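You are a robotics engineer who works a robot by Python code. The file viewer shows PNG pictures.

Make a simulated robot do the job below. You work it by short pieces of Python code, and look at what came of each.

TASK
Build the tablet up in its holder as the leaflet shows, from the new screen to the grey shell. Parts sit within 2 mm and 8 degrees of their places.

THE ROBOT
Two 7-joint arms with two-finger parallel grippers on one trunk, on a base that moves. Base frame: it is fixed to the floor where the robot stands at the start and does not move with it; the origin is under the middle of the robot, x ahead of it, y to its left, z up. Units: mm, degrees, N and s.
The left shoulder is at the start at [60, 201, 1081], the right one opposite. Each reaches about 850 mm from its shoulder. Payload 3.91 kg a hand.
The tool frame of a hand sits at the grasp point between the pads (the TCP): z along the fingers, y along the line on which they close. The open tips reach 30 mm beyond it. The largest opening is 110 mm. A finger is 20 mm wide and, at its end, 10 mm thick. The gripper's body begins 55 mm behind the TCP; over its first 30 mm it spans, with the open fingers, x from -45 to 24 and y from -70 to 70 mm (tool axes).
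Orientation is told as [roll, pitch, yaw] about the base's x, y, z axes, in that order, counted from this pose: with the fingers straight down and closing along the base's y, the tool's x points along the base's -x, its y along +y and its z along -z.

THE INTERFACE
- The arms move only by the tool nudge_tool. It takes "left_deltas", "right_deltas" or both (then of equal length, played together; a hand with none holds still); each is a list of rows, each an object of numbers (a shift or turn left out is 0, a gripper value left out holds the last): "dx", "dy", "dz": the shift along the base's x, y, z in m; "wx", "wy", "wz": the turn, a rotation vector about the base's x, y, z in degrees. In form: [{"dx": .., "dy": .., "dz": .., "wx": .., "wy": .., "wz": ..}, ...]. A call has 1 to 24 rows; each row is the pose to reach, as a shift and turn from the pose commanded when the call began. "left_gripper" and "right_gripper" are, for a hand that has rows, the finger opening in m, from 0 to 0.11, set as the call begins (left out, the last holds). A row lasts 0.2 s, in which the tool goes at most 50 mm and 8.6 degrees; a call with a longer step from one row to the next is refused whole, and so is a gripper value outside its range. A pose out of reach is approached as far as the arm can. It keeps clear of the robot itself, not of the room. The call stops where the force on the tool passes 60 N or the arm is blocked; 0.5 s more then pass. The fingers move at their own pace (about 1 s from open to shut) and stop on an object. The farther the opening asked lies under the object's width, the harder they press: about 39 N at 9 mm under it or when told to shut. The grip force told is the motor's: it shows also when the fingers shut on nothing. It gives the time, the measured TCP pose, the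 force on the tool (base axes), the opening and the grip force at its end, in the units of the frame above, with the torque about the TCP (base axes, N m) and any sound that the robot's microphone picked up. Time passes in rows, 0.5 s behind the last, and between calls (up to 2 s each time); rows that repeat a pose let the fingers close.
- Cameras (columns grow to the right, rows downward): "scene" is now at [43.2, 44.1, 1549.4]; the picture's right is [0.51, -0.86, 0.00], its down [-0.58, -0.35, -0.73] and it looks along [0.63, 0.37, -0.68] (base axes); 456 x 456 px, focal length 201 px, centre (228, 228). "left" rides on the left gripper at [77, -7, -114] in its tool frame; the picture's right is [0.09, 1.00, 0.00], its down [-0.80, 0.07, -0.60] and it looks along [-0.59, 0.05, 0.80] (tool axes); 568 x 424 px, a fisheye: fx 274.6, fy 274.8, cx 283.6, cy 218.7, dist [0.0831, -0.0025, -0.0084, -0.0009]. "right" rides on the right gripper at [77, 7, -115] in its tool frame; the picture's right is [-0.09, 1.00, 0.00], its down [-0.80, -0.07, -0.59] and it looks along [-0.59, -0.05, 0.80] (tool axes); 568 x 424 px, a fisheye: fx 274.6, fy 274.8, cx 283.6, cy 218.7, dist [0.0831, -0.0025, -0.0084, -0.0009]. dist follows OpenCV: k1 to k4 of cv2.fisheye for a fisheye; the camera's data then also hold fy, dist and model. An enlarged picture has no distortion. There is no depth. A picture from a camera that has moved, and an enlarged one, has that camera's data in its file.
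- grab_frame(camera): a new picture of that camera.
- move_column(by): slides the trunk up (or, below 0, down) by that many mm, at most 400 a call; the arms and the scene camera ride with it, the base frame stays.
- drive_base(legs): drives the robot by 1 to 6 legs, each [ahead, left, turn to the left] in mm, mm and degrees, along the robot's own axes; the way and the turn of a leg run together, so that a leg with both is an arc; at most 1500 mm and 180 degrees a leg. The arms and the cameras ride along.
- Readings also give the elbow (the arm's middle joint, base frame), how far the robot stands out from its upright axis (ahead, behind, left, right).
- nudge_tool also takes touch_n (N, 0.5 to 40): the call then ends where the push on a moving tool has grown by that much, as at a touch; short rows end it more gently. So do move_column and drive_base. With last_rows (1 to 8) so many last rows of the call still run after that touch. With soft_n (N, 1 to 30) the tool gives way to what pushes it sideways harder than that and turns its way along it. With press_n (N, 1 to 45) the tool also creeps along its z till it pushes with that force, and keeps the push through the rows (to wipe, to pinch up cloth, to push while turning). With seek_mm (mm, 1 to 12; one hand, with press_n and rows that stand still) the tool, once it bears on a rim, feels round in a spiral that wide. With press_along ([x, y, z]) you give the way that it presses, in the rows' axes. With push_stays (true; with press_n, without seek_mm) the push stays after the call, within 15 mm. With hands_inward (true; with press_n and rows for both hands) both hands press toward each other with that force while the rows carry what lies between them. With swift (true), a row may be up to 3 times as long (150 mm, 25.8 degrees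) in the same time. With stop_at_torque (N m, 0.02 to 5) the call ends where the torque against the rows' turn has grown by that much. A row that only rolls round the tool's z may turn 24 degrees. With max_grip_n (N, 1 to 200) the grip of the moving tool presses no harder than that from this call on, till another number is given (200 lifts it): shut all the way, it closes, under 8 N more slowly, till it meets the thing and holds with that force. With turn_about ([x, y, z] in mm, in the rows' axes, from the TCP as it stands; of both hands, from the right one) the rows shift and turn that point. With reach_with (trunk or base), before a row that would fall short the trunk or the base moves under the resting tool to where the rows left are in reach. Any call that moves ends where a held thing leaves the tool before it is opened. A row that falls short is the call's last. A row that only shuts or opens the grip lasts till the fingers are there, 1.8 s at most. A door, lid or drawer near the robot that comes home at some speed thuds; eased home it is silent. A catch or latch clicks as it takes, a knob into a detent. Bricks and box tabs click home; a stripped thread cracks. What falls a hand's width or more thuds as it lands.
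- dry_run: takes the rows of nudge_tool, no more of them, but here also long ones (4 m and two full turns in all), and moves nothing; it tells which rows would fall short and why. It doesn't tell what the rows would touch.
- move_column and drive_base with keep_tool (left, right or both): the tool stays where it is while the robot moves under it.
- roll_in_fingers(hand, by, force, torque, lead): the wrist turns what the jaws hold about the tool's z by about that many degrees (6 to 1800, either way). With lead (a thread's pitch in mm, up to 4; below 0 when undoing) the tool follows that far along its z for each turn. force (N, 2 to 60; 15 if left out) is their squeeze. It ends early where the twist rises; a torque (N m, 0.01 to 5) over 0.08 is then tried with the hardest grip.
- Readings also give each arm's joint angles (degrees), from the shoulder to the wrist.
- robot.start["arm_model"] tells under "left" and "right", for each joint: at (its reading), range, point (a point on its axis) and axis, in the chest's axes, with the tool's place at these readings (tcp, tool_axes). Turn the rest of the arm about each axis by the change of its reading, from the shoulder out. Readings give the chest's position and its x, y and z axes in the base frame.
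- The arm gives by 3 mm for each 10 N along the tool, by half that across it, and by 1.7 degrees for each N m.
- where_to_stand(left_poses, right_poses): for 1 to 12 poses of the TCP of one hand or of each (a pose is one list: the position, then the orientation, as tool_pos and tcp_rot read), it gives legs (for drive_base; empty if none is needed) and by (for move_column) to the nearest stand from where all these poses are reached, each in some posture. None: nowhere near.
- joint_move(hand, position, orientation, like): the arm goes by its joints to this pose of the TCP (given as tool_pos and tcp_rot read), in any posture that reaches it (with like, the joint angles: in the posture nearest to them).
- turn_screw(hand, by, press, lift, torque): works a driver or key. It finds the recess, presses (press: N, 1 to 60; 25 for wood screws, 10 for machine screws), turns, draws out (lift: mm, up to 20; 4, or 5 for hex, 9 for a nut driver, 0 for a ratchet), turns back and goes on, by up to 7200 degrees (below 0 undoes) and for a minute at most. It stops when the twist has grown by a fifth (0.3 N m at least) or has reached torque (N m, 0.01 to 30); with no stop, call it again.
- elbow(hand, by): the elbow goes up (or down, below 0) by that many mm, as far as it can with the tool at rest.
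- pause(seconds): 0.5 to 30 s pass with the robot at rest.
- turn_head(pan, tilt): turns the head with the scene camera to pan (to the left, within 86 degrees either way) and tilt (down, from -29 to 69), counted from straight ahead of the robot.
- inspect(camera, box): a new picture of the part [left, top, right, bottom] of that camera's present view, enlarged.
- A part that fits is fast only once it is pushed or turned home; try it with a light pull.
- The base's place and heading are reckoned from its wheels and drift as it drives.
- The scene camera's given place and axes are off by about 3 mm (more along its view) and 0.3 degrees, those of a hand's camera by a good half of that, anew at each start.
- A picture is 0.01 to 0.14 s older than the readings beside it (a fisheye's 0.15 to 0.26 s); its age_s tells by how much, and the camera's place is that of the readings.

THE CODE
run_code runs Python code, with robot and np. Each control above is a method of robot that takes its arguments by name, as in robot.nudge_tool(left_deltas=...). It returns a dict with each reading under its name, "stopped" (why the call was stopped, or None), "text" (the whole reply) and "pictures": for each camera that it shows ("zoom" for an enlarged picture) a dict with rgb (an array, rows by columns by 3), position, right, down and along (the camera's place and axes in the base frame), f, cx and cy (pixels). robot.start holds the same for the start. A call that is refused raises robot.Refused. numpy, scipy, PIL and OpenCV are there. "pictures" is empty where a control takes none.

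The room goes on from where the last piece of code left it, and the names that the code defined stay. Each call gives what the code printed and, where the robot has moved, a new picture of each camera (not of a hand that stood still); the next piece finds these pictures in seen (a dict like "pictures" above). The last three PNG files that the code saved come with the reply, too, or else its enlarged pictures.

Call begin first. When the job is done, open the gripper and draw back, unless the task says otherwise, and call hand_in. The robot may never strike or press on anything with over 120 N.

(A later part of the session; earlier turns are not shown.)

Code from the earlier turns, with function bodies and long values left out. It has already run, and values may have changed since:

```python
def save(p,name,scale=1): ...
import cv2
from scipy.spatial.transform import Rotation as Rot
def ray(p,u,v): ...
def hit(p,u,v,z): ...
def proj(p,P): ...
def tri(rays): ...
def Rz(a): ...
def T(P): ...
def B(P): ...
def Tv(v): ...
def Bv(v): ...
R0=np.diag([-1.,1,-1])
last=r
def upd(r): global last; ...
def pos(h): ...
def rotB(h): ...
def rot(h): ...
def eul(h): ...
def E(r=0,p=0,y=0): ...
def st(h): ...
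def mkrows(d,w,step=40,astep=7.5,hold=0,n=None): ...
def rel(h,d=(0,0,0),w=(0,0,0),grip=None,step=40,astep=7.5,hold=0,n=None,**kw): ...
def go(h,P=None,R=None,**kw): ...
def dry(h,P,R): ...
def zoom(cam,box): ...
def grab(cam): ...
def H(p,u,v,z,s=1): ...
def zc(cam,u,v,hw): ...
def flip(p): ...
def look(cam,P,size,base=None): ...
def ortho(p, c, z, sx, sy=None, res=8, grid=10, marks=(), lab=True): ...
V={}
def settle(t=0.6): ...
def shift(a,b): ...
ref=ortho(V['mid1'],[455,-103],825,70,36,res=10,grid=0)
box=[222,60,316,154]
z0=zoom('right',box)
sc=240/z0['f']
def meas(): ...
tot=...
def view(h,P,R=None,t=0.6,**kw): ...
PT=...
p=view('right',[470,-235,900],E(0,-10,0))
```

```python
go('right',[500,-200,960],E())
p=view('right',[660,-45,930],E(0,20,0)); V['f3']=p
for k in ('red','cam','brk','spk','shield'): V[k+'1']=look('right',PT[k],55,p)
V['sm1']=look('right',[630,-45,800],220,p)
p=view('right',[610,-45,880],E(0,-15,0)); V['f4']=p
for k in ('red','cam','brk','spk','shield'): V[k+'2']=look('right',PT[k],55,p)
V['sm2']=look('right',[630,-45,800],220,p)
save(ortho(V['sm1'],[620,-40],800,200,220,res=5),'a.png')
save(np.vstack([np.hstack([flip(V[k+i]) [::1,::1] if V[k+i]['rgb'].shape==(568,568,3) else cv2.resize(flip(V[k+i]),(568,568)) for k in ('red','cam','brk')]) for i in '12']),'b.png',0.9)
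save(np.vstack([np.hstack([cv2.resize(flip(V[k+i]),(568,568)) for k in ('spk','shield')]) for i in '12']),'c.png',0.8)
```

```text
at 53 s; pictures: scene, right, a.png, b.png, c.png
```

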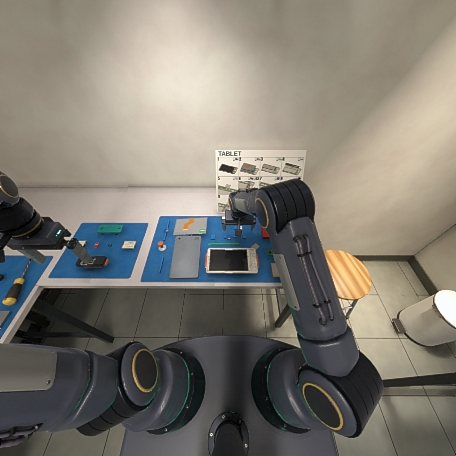

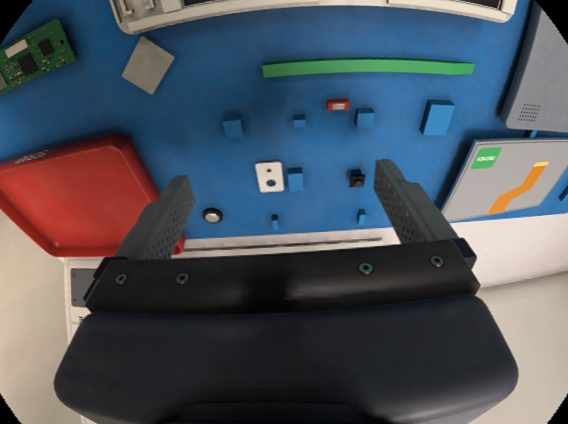

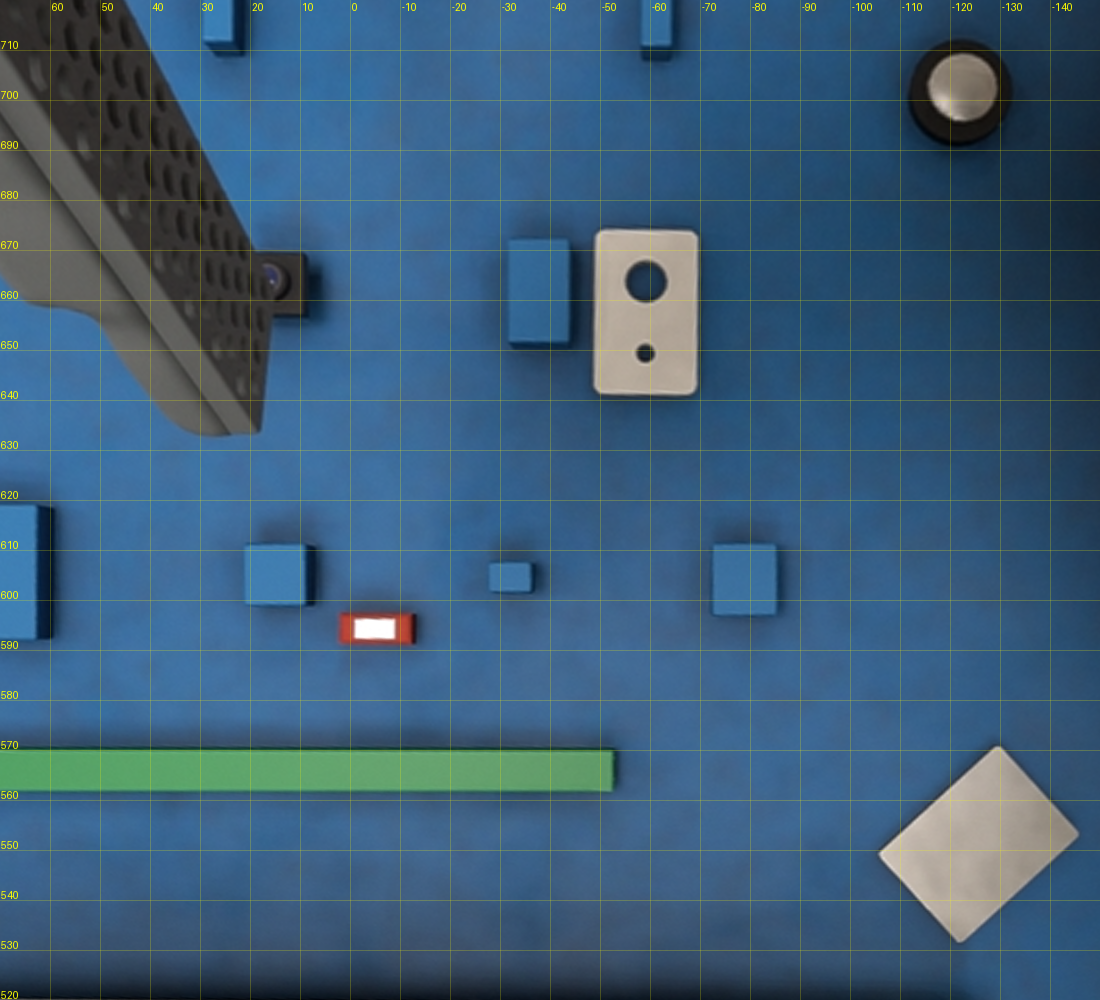

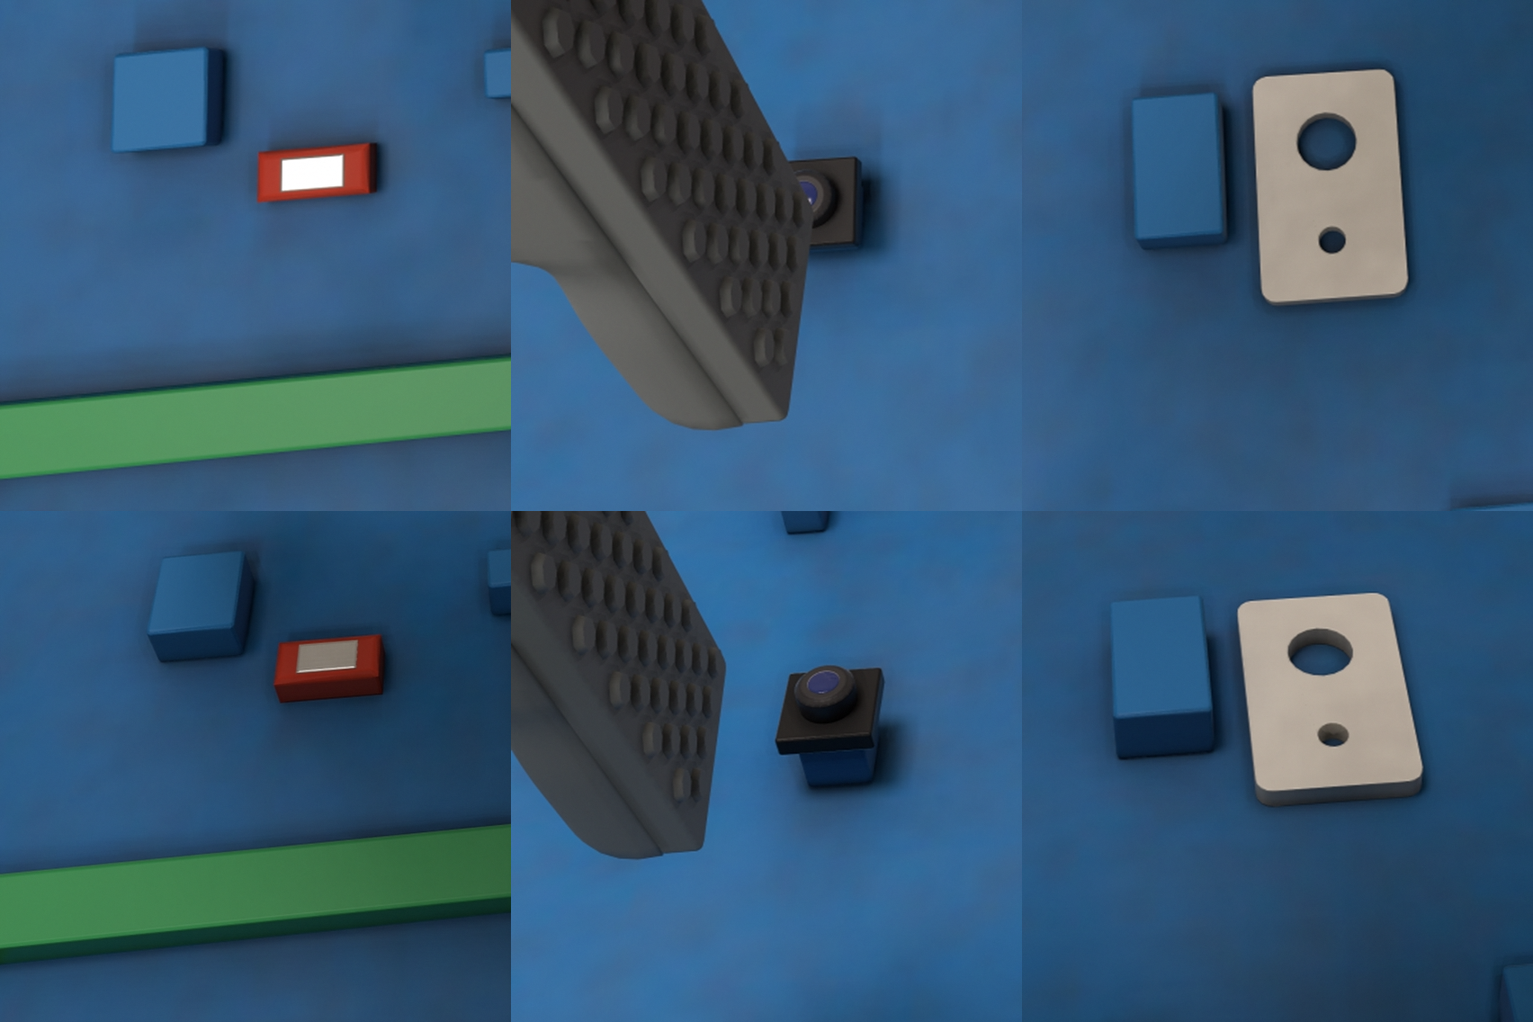

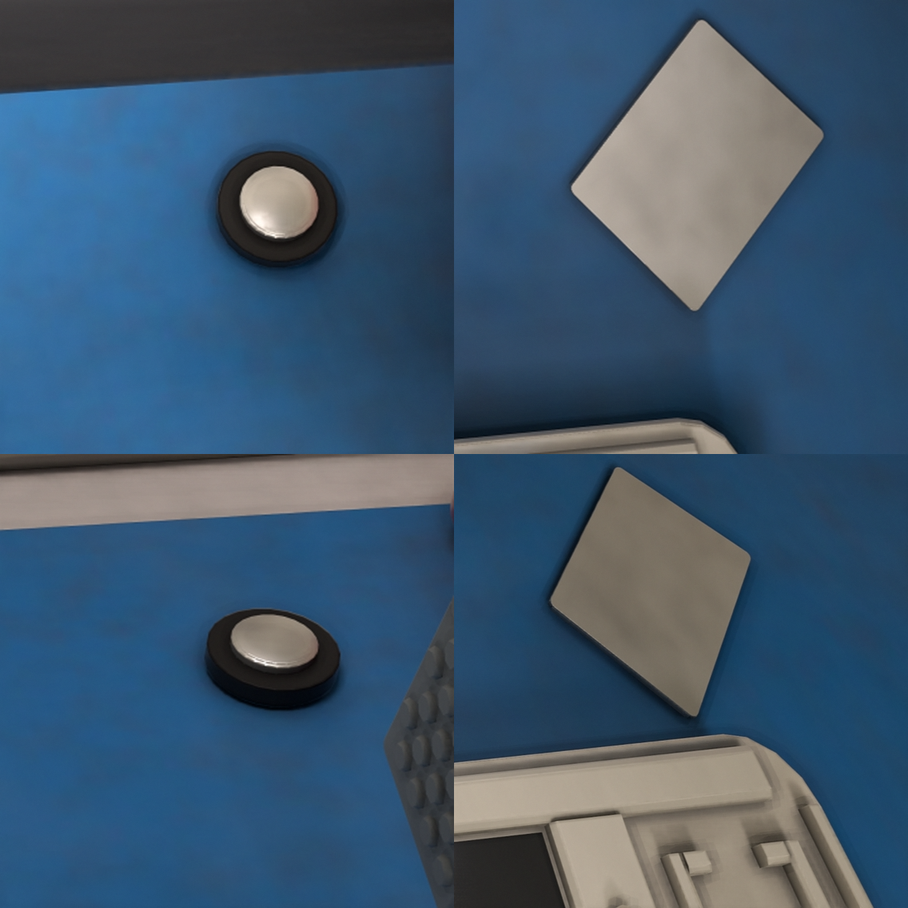

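```python
go('right',[560,-100,980],E()); go('right',[480,-300,1000],E())
p=view('left',[690,230,960],E(0,20,0)); V['f5']=p
V['scr1']=look('left',PT['scr'],200,p); V['usb1']=look('left',PT['usb'],55,p); V['cup1']=look('left',PT['cup'],70,p)
p=view('left',[600,250,900],E(0,-20,0)); V['f6']=p
V['scr2']=look('left',PT['scr'],200,p); V['usb2']=look('left',PT['usb'],55,p); V['cup2']=look('left',PT['cup'],70,p)
save(ortho(V['scr1'],[670,180],810,150,200,res=5),'a.png')
def fz(p): return cv2.resize(flip(p),(568,568))
save(np.vstack([np.hstack([fz(V[k+i]) for k in ('scr','usb','cup')]) for i in '12']),'b.png',0.9)
```

```text
at 62 s; pictures: scene, right, left, a.png, b.png
```

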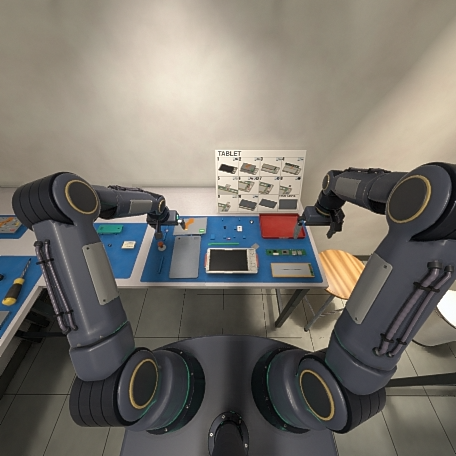

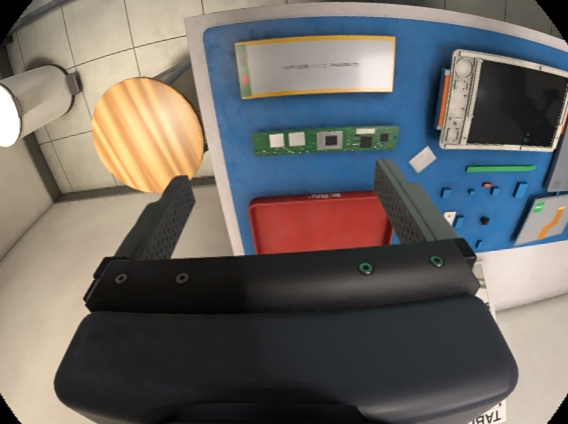

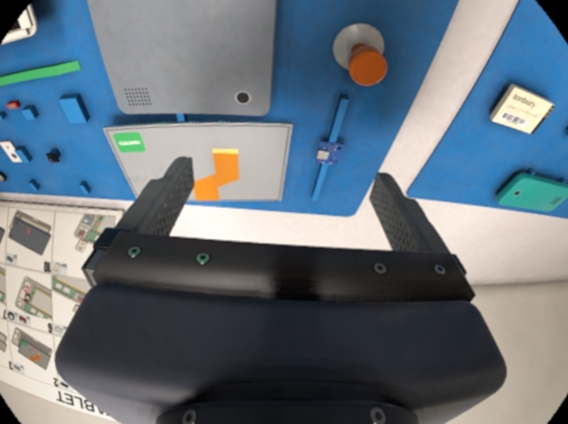

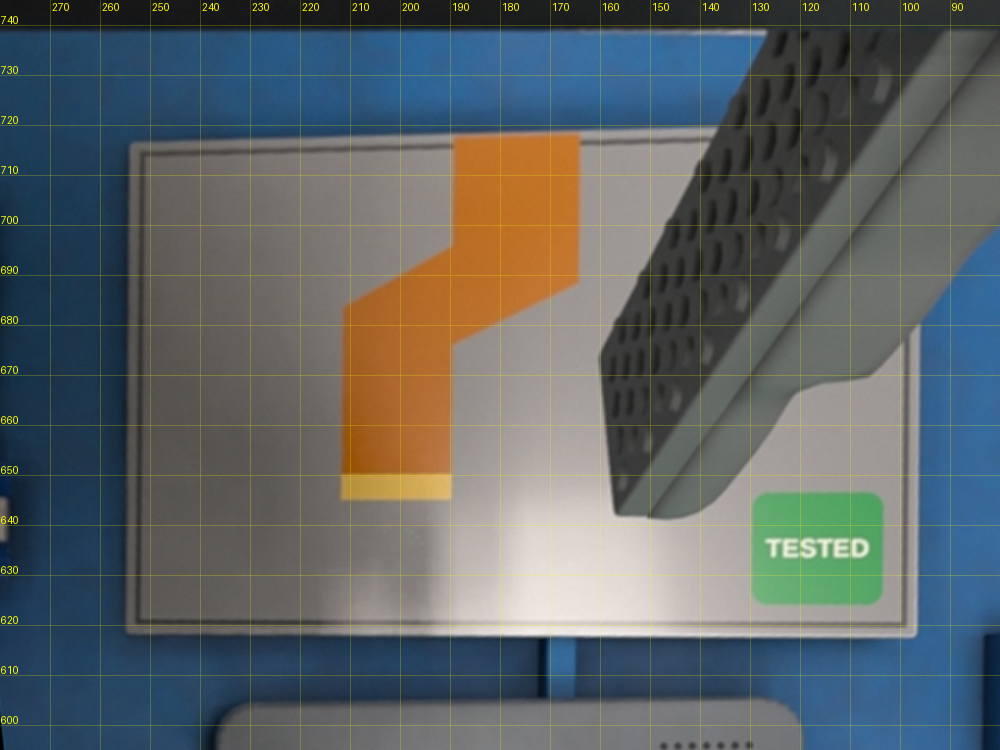

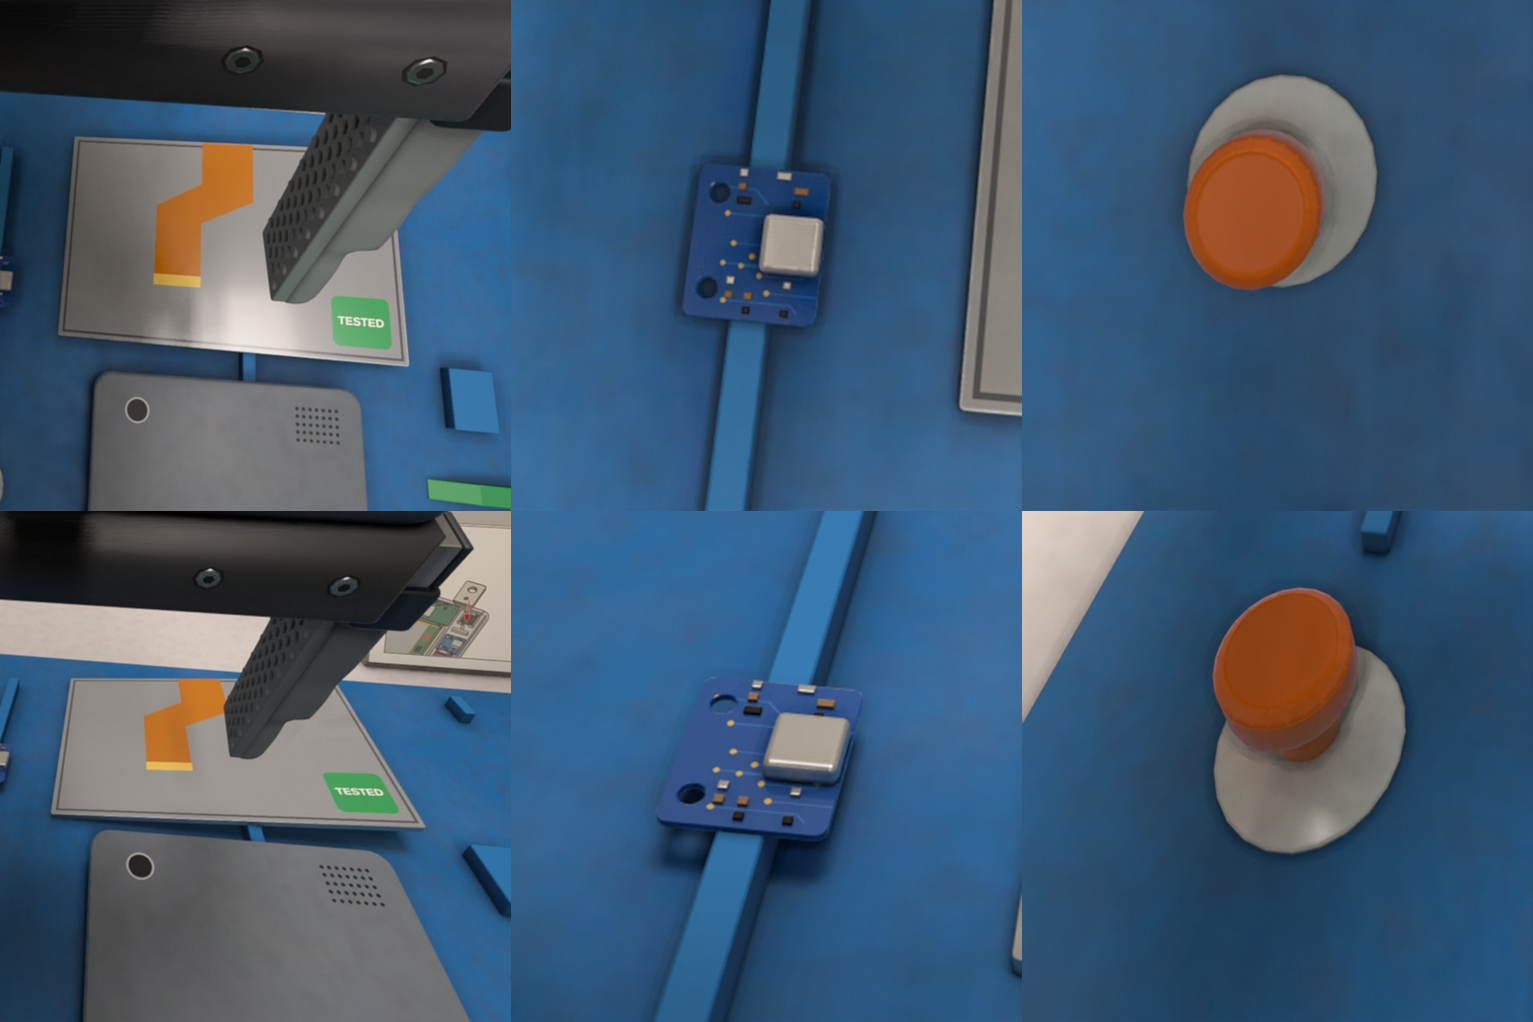

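```python
def toolM(h): return rotB(h)@R0    # tool axes in base (columns)
def camtool(h,p):
    M=toolM(h); return (p['position']-np.array(last[h+'_tool_pos']))@M, np.stack([p['right'],p['down'],p['along']])@M
go('left',[600,250,960],E()); 
FT={}
for h in ('right','left'):
    for g in (110,70,30,0):
        rel(h,grip=g,hold=5); settle(0.8); p=grab(h)
        ct,Rt=camtool(h,p)
        zs=[]
        for s in (-1,1):
            Pb=np.array(last[h+'_tool_pos'])+toolM(h)@np.array([0,s*last[h+'_opening']/2,22])
            u,v=proj(p,Pb)[0]; zs.append(zc(h,u,v,40))
        FT[h,g]=dict(z=zs,op=last[h+'_opening'],ct=ct,Rt=Rt)
        print(h,g,last[h+'_opening'],ct,Rt.round(4).tolist())
save(np.vstack([np.hstack([FT['right',g]['z'][i]['rgb'] for g in (110,70,30)]) for i in (0,1)]),'a.png')
save(np.hstack([FT[h,0]['z'][0]['rgb'] for h in ('right','left')]),'b.png')
```

```text
right 110 109.8 [  78.64    7.07 -116.41] [[-0.0907, 0.9959, -0.0003], [-0.8016, -0.0731, -0.5933], [-0.5909, -0.0535, 0.805]]
right 70 69.9 [  78.81    6.94 -116.38] [[-0.0906, 0.9959, -0.0004], [-0.8012, -0.0732, -0.5939], [-0.5914, -0.0534, 0.8045]]
right 30 30.1 [  79.08    6.97 -116.1 ] [[-0.0906, 0.9959, -0.0007], [-0.7997, -0.0731, -0.5958], [-0.5934, -0.0534, 0.8031]]
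right 0 0.3 [  78.34    5.85 -115.41] [[-0.0885, 0.9961, -0.0006], [-0.8007, -0.0716, -0.5949], [-0.5924, -0.0521, 0.8039]]
left 110 109.9 [  76.5    -8.64 -114.85] [[0.0877, 0.9961, 0.0023], [-0.8011, 0.0719, -0.5944], [-0.5922, 0.0503, 0.8042]]
left 70 69.9 [  77.31   -7.89 -114.59] [[0.0871, 0.9962, 0.0002], [-0.8017, 0.0703, -0.5936], [-0.5914, 0.0515, 0.8047]]
left 30 30.2 [  77.18   -8.06 -114.58] [[0.0872, 0.9963, -0.0016], [-0.8023, 0.0692, -0.5929], [-0.5906, 0.053, 0.8052]]
left 0 0.0 [  77.22   -8.38 -114.44] [[0.0872, 0.9963, -0.0016], [-0.8018, 0.0692, -0.5934], [-0.5911, 0.0529, 0.8048]]
at 85 s; pictures: scene, right, left, a.png, b.png
```

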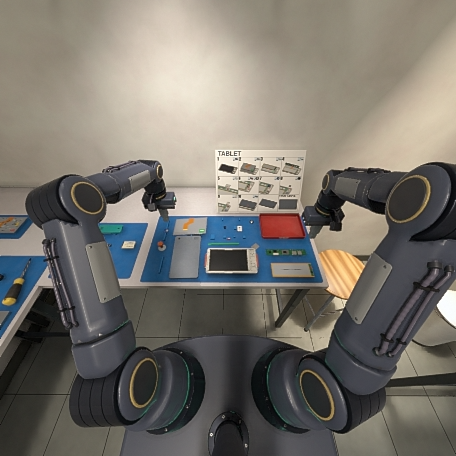

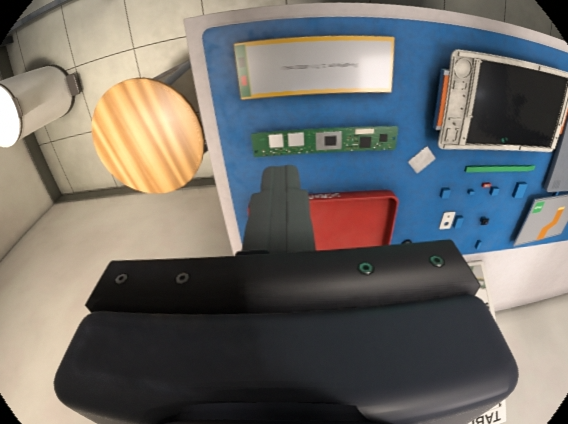

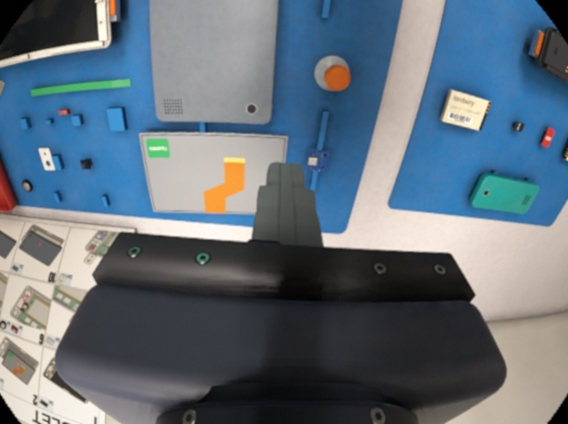

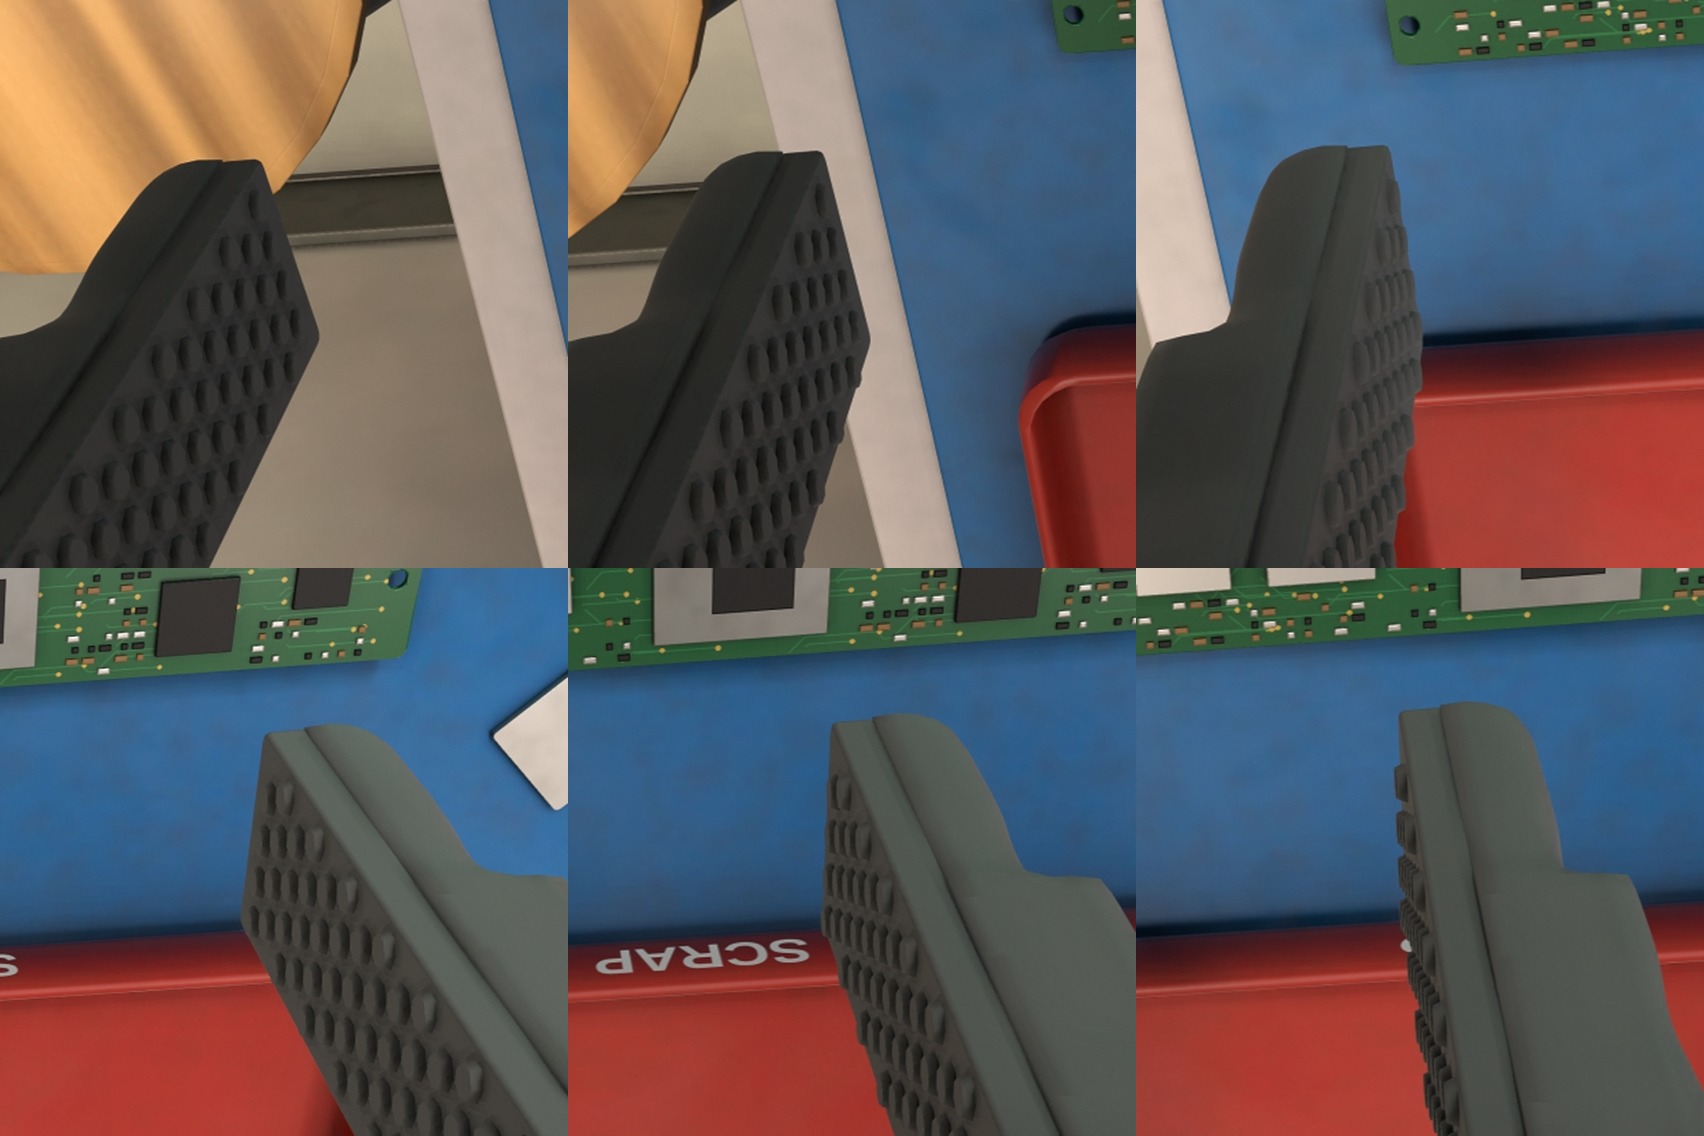

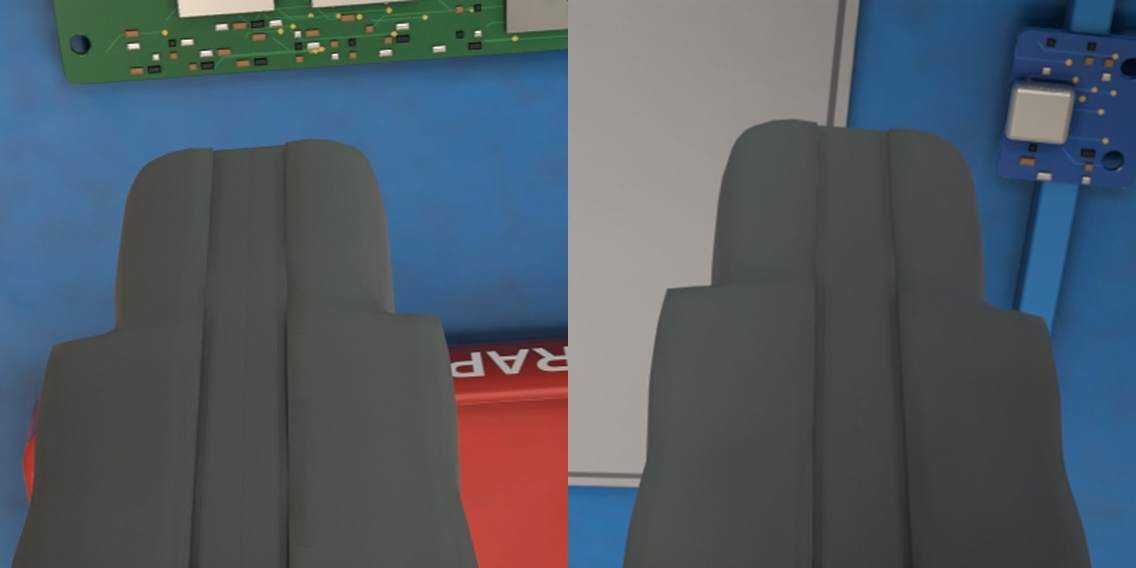

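```python
from scipy.optimize import least_squares
obsR=[(110,0,'n',261,160),(110,0,'f',319,337),(70,0,'n',254,151),(70,0,'f',302,340),(30,0,'n',252,146),(110,1,'n',265,165),(110,1,'f',241,918-568),(70,1,'n',264,155),(30,1,'n',264,143)]
def calib(h,obs):
    Rt0=np.mean([FT[h,g]['Rt'] for g in (110,70,30,0)],0); U,_,Vt=np.linalg.svd(Rt0); Rt0=U@Vt
    def res(x):
        Rt=Rt0@Rot.from_rotvec(x[3:6],degrees=True).as_matrix(); out=[]
        for g,i,k,u,v in obs:
            z=FT[h,g]['z'][i]; P=np.array([x[6] if k=='n' else -x[6],(2*i-1)*(FT[h,g]['op']/2+x[7]),30.])
            c=Rt@(P-x[:3]); out+=[z['f']*c[0]/c[2]+z['cx']-u,z['f']*c[1]/c[2]+z['cy']-v]
        return np.r_[out,x[3:6]/0.17]
    s=least_squares(res,np.r_[FT[h,70]['ct'],0,0,0,10,0]); print(s.x,s.fun)
    return s.x[:3],Rt0@Rot.from_rotvec(s.x[3:6],degrees=True).as_matrix()
CAL={'right':calib('right',obsR)}
save(np.vstack([np.hstack([FT['left',g]['z'][i]['rgb'] for g in (110,70,30)]) for i in (0,1)]),'a.png')
```

```text
[  77.25    7.92 -112.75    0.     -0.03    0.05    9.55    0.77] [-1.    0.22  0.58 -0.59  0.23  0.51  0.2  -0.2  -0.   -0.13 -0.23 -0.47
  0.13  0.54 -0.21 -0.28  0.32  0.36  0.01 -0.18  0.3 ]
at 85 s; pictures: a.png
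```

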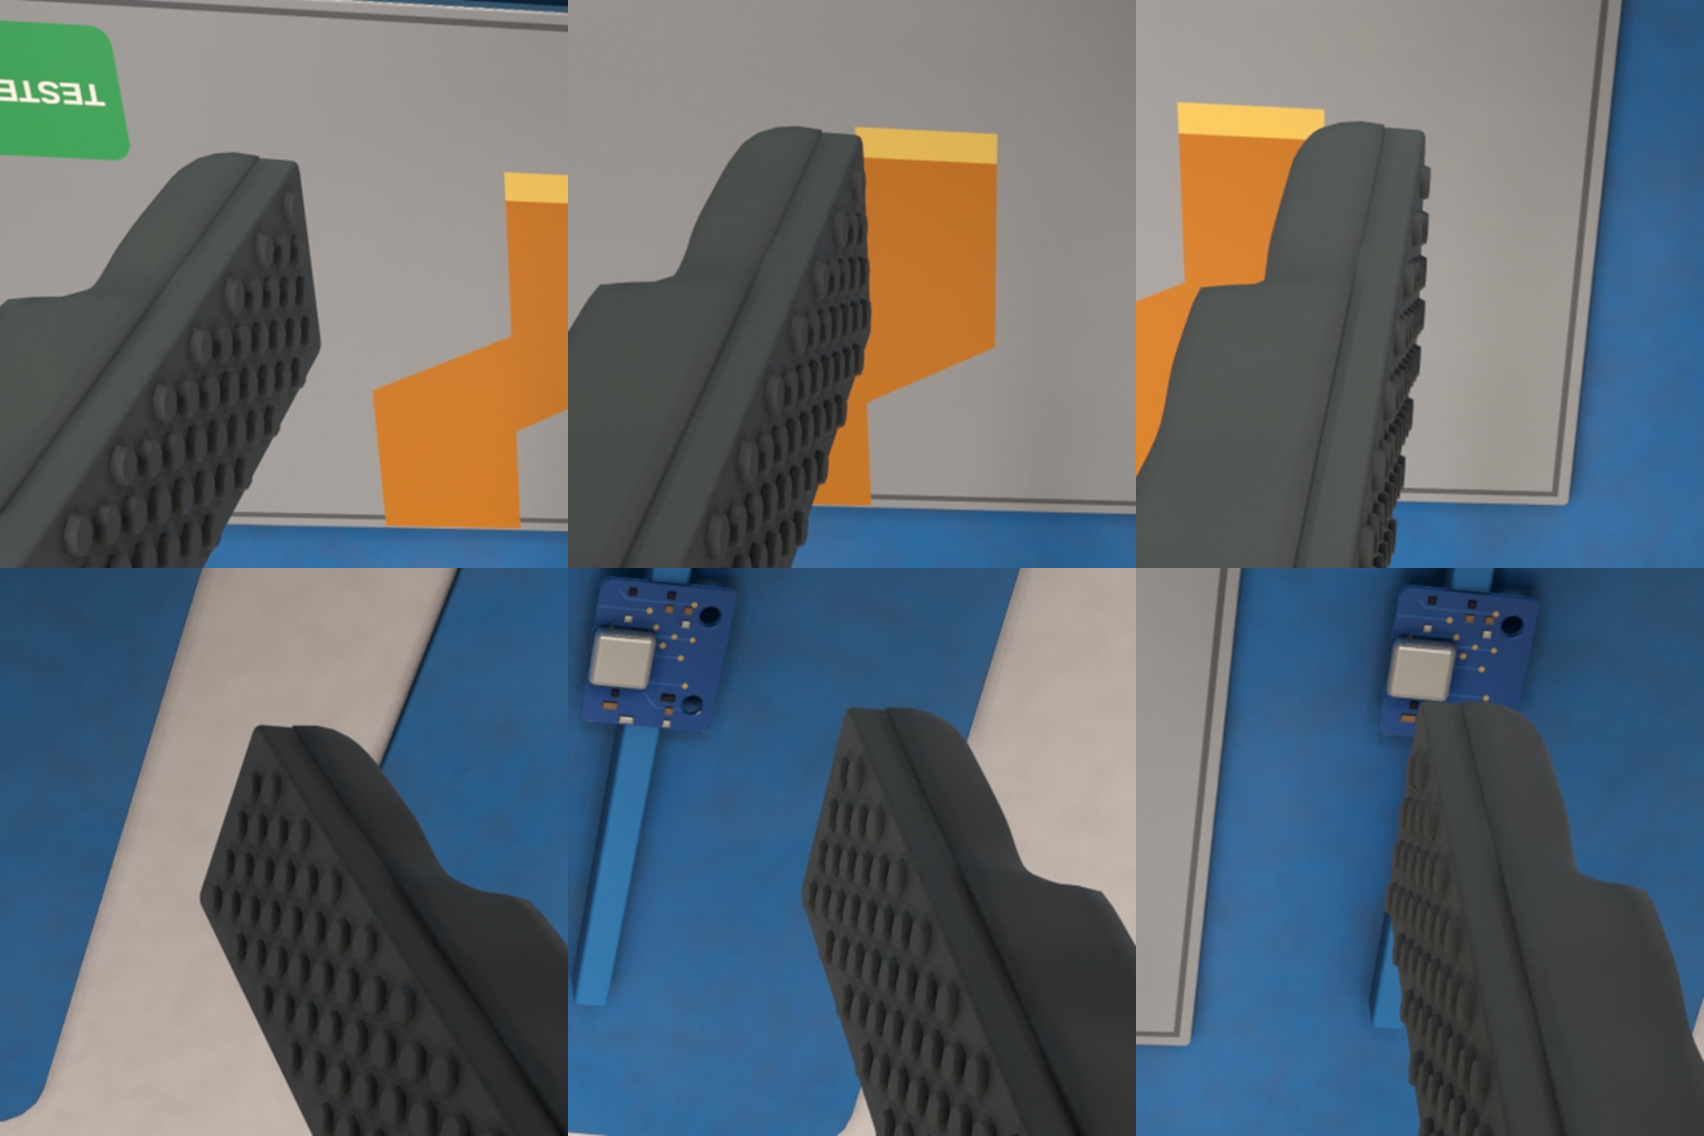

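```python
obsL=[(110,0,'n',298,163),(110,0,'f',321,347),(70,0,'n',294,136),(30,0,'n',288,131),(110,1,'n',256,158),(110,1,'f',200,330),(70,1,'n',280,141),(70,1,'f',234,329),(30,1,'n',285,136)]
CAL['left']=calib('left',obsL)
def fix(h,p):
    p=dict(p); M=toolM(h); ct,Rt=CAL[h]
    p['raw']=(p['position'],p['right'],p['down'],p['along'])
    p['position']=np.array(last[h+'_tool_pos'])+M@ct
    p['right'],p['down'],p['along']=Rt@M.T
    p['tcp']=pos(h); p['R']=rot(h); p['op']=last[h+'_opening']; p['hand']=h
    return p
def zoom(cam,box):
    p=robot.inspect(camera=cam,box=[int(round(b)) for b in box])['pictures']['zoom']
    return p if cam=='scene' else fix(cam,p)
def grab(cam):
    p=robot.grab_frame(camera=cam)['pictures'][cam]
    return p if cam=='scene' else fix(cam,p)
def tip(h): return pos(h)+rot(h)@np.array([0,0,-30.])
def touch(h,d,f=3,step=2,**kw):
    r=rel(h,d,step=step,touch_n=f,**kw); return r
go('right',[480,-148,900],E()); settle(); st('right')
go('right',[480,-148,850],E()); settle(); st('right')
r=touch('right',[0,0,-30],f=3,step=1.5); st('right'); print(r['text'])
settle(1); st('right')
rel('right',[0,0,20]); settle(); st('right')
```

```text
[  77.38   -7.31 -116.65   -0.07   -0.02    0.03    9.6     0.75] [-0.23 -0.75 -0.13  0.25  0.41  0.98 -0.21  1.14  0.56  0.42 -0.15  1.52
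 -0.65 -0.22 -0.56 -1.84  0.88 -1.42 -0.4  -0.11  0.2 ]
right pos [ 477.76 -145.7   901.4 ] rpy [-0.1 -0.2 -0.3] F [-0.25 -0.43 -0.3 ] open 0.3 grip 30.8 stop None []
right pos [ 481.61 -149.42  848.7 ] rpy [-0.1  0.   0.1] F [ 0.42 -0.47 -1.2 ] open 0.3 grip 30.2 stop None []
STOPPED stopped in row 14 (right hand): the force on the tool changed by as much as was asked; the commanded pose now lies on the row's line, as far along as the tool got
right pos [ 482.1  -150.17  831.8 ] rpy [0.  0.  0.1] F [-0.62  0.13  0.3 ] open 0.3 grip 30.1 stop stopped in row 14 (right hand): the force on the tool changed by as much as was asked; the commanded pose now lies on the row's line, as far along as the tool got []
t: 91.4
left_tool_pos: [647.1, 663.8, 961.0]
left_tcp_rot: [-0.6, -0.3, 30.0]
left_wrist_force: [0.0, 0.3, 0.2]
left_ft_torque: [0.0, -0.03, -0.01]
left_opening: 0.0
left_finger_force: 30.1
left_joint angles: [2.6, 48.1, 1.4, 65.9, -22.6, 66.7, 7.5]
left_elbow: [381.0, 551.4, 1290.2]
right_tool_pos: [746.2, 256.2, 831.8]
right_tcp_rot: [0.0, 0.0, 30.1]
right_wrist_force: [-0.6, -0.2, 0.3]
right_ft_torque: [0.05, 0.0, 0.0]
right_opening: 0.3
right_finger_force: 30.1
right_joint angles: [-22.1, 54.3, -24.5, 98.1, -0.4, 32.5, 6.8]
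right_elbow: [610.4, 153.8, 1301.2]
right joints allow a turn about the tool's z of: [210.0, -220.0]
trunk travel left (down, up): [-525.0, 65.0]
robot x, y, heading: [253.6, 145.2, 29.7]
stands out: [645.0, 287.0, 356.0, 292.0]
chest position: [253.9, 149.6, 1081.0]
chest axes: [[0.8678, 0.497, -0.0026], [-0.497, 0.8678, -0.0004], [0.002, 0.0017, 1.0]]
head pan, tilt: [-0.1, 50.1]
stopped in row 14 (right hand): the force on the tool changed by as much as was asked; the commanded pose now lies on the row's line, as far along as the tool got
right pos [ 482.1  -150.17  831.8 ] rpy [0.  0.  0.1] F [-0.05  0.72  1.6 ] open 0.3 grip 30.3 stop None []
right pos [ 482.6  -150.11  852.  ] rpy [-0.1  0.   0.1] F [ 0.15  0.26 -0.1 ] open 0.3 grip 30.4 stop None []
at 94 s; pictures: scene, right
```

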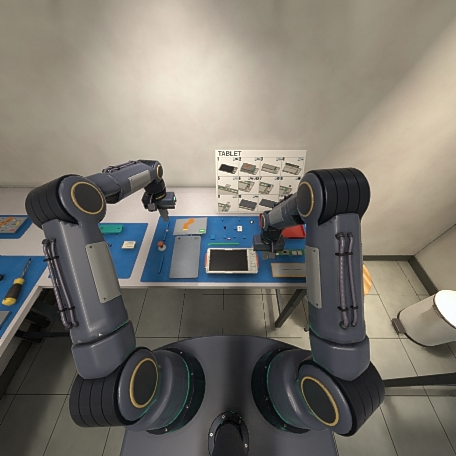

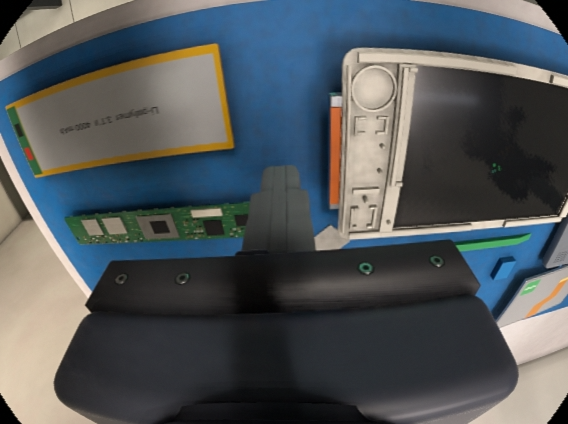

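```python
rel('right',[0,0,50],grip=110)
p=view('right',[480,-100,885],E(0,-15,0)); V['o1']=p
V['o1a']=look('right',[440,-103,825],48,p); V['o1b']=look('right',[475,-103,825],48,p); V['o1c']=look('right',[505,-100,825],48,p); V['o1w']=look('right',[470,-100,825],110,p)
p=view('right',[470,-70,885],E(0,0,90)@E(0,-15,0)); V['o2']=p
V['o2a']=look('right',[440,-103,825],48,p); V['o2b']=look('right',[475,-103,825],48,p); V['o2c']=look('right',[505,-100,825],48,p); V['o2w']=look('right',[470,-100,825],130,p)
st('right')
save(np.vstack([np.hstack([fz(V[i+k]) for k in 'abc']) for i in ('o1','o2')]),'a.png')
```

```text
right pos [471.21 -69.64 884.3 ] rpy [ -0.3 -15.3  90. ] F [ 0.   0.  -0.4] open 110.0 grip 0.1 stop None []
at 100 s; pictures: scene, right, a.png
```

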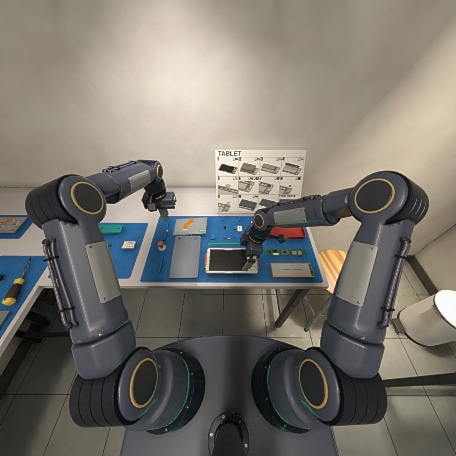

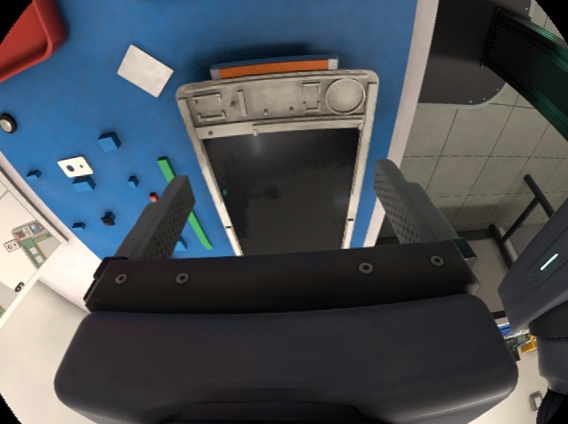

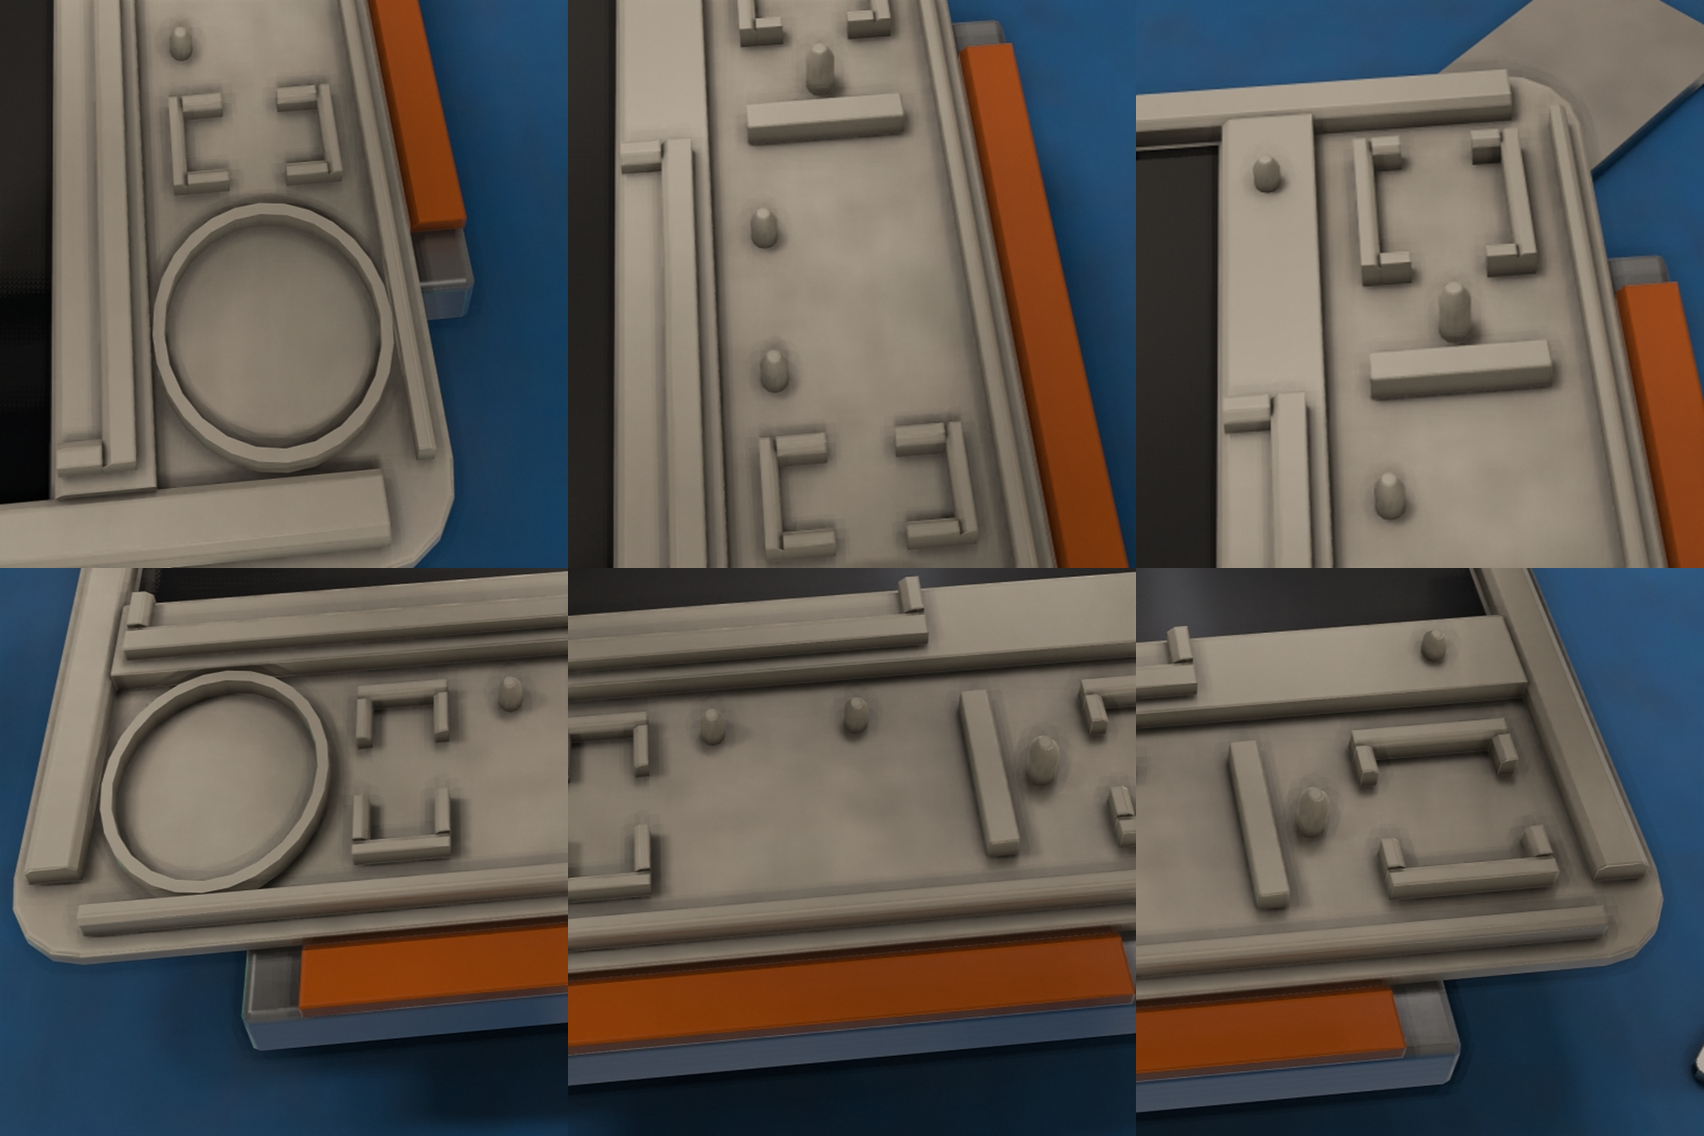

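```python
def tr(*a):
    P,e=tri([ray(V[k] if isinstance(k,str) else k,u,v) for k,u,v in a]); return T(P),np.round(e,2)
def vert(p,top,bot,ztop):
    p=V[p] if isinstance(p,str) else p
    A=H(p,*top,ztop); o,d=ray(p,*bot); o=T(o); d=Tv(d)
    t=((A-o)[:2]@d[:2])/(d[:2]@d[:2]); return ztop-(o+t*d)[2]
print('U1',tr(('o1b',207,355),('o2b',144,146)))
print('U2',tr(('o1b',196,212),('o2b',288,135)))
print('K',tr(('o1b',252,47),('o2b',475,172)))
print('PB',tr(('o1c',130,160),('o2c',300,66)))
print('bar FR top',tr(('o1c',416,357),('o2c',123,327)))
print('bar BL top',tr(('o1c',234,353),('o2c',120,173)))
print('bar h',vert('o1c',(235,367),(237,398),826),vert('o1c',(416,357),(417,386),826))
print('cam wall h',vert('o1c',(230,266),(231,285),826),vert('o1c',(397,257),(398,274),826))
print('red wall h',vert('o1b',(266,540),(267,555),826))
print('ring h',vert('o1a',(270,215),(271,230),826))
print('K h',vert('o1c',(319,286),(321,333),828),'U h',vert('o1b',(207,355),(208,381),826),'PB h',vert('o1c',(130,160),(132,184),828))
print('ledge h',vert('o2c',(387,116),(388,129),826), 'rail',vert('o1c',(371,87),(372,107),826))
p=view('right',[500,-6,885],E(0,-15,0)); V['o3']=p
V['o3a']=look('right',[415,-6,825],48,p); V['o3b']=look('right',[522,-6,825],48,p)
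p=view('right',[470,20,885],E(0,0,90)@E(0,-15,0)); V['o4']=p
V['o4a']=look('right',[415,10,825],48,p); V['o4b']=look('right',[522,10,825],48,p)
p=view('right',[470,120,890],E(0,0,90)@E(0,-15,0)); V['o5']=p
V['o5a']=look('right',[430,78,825],48,p); V['o5b']=look('right',[500,78,825],48,p)
save(np.vstack([np.hstack([fz(V[i+k]) for i in ('o3','o4','o5')]) for k in 'ba']),'a.png')
```

```text
U1 (array([ 489.05, -113.87,  812.33]), array([0.71, 0.71]))
U2 (array([ 474.4 , -112.61,  809.06]), array([0.31, 0.31]))
K (array([ 456.47, -105.88,  809.24]), array([2.03, 2.03]))
PB (array([ 504.12, -115.06,  803.71]), array([0.04, 0.04]))
bar FR top (array([534.7 , -87.56, 801.88]), array([1.17, 1.17]))
bar BL top (array([ 525.7 , -107.53,  808.7 ]), array([1.18, 1.18]))
bar h -4.395597927371682 -4.0951317792792
cam wall h -2.6949259638118974 -2.4097193667532792
red wall h -2.4683605027835256
ring h -3.5171188496384502
K h -6.498225699898626 U h -4.238486004387823 PB h -3.323991394868699
ledge h -2.4611196230988526 rail -2.8377548567601707
at 109 s; pictures: scene, right, a.png
```

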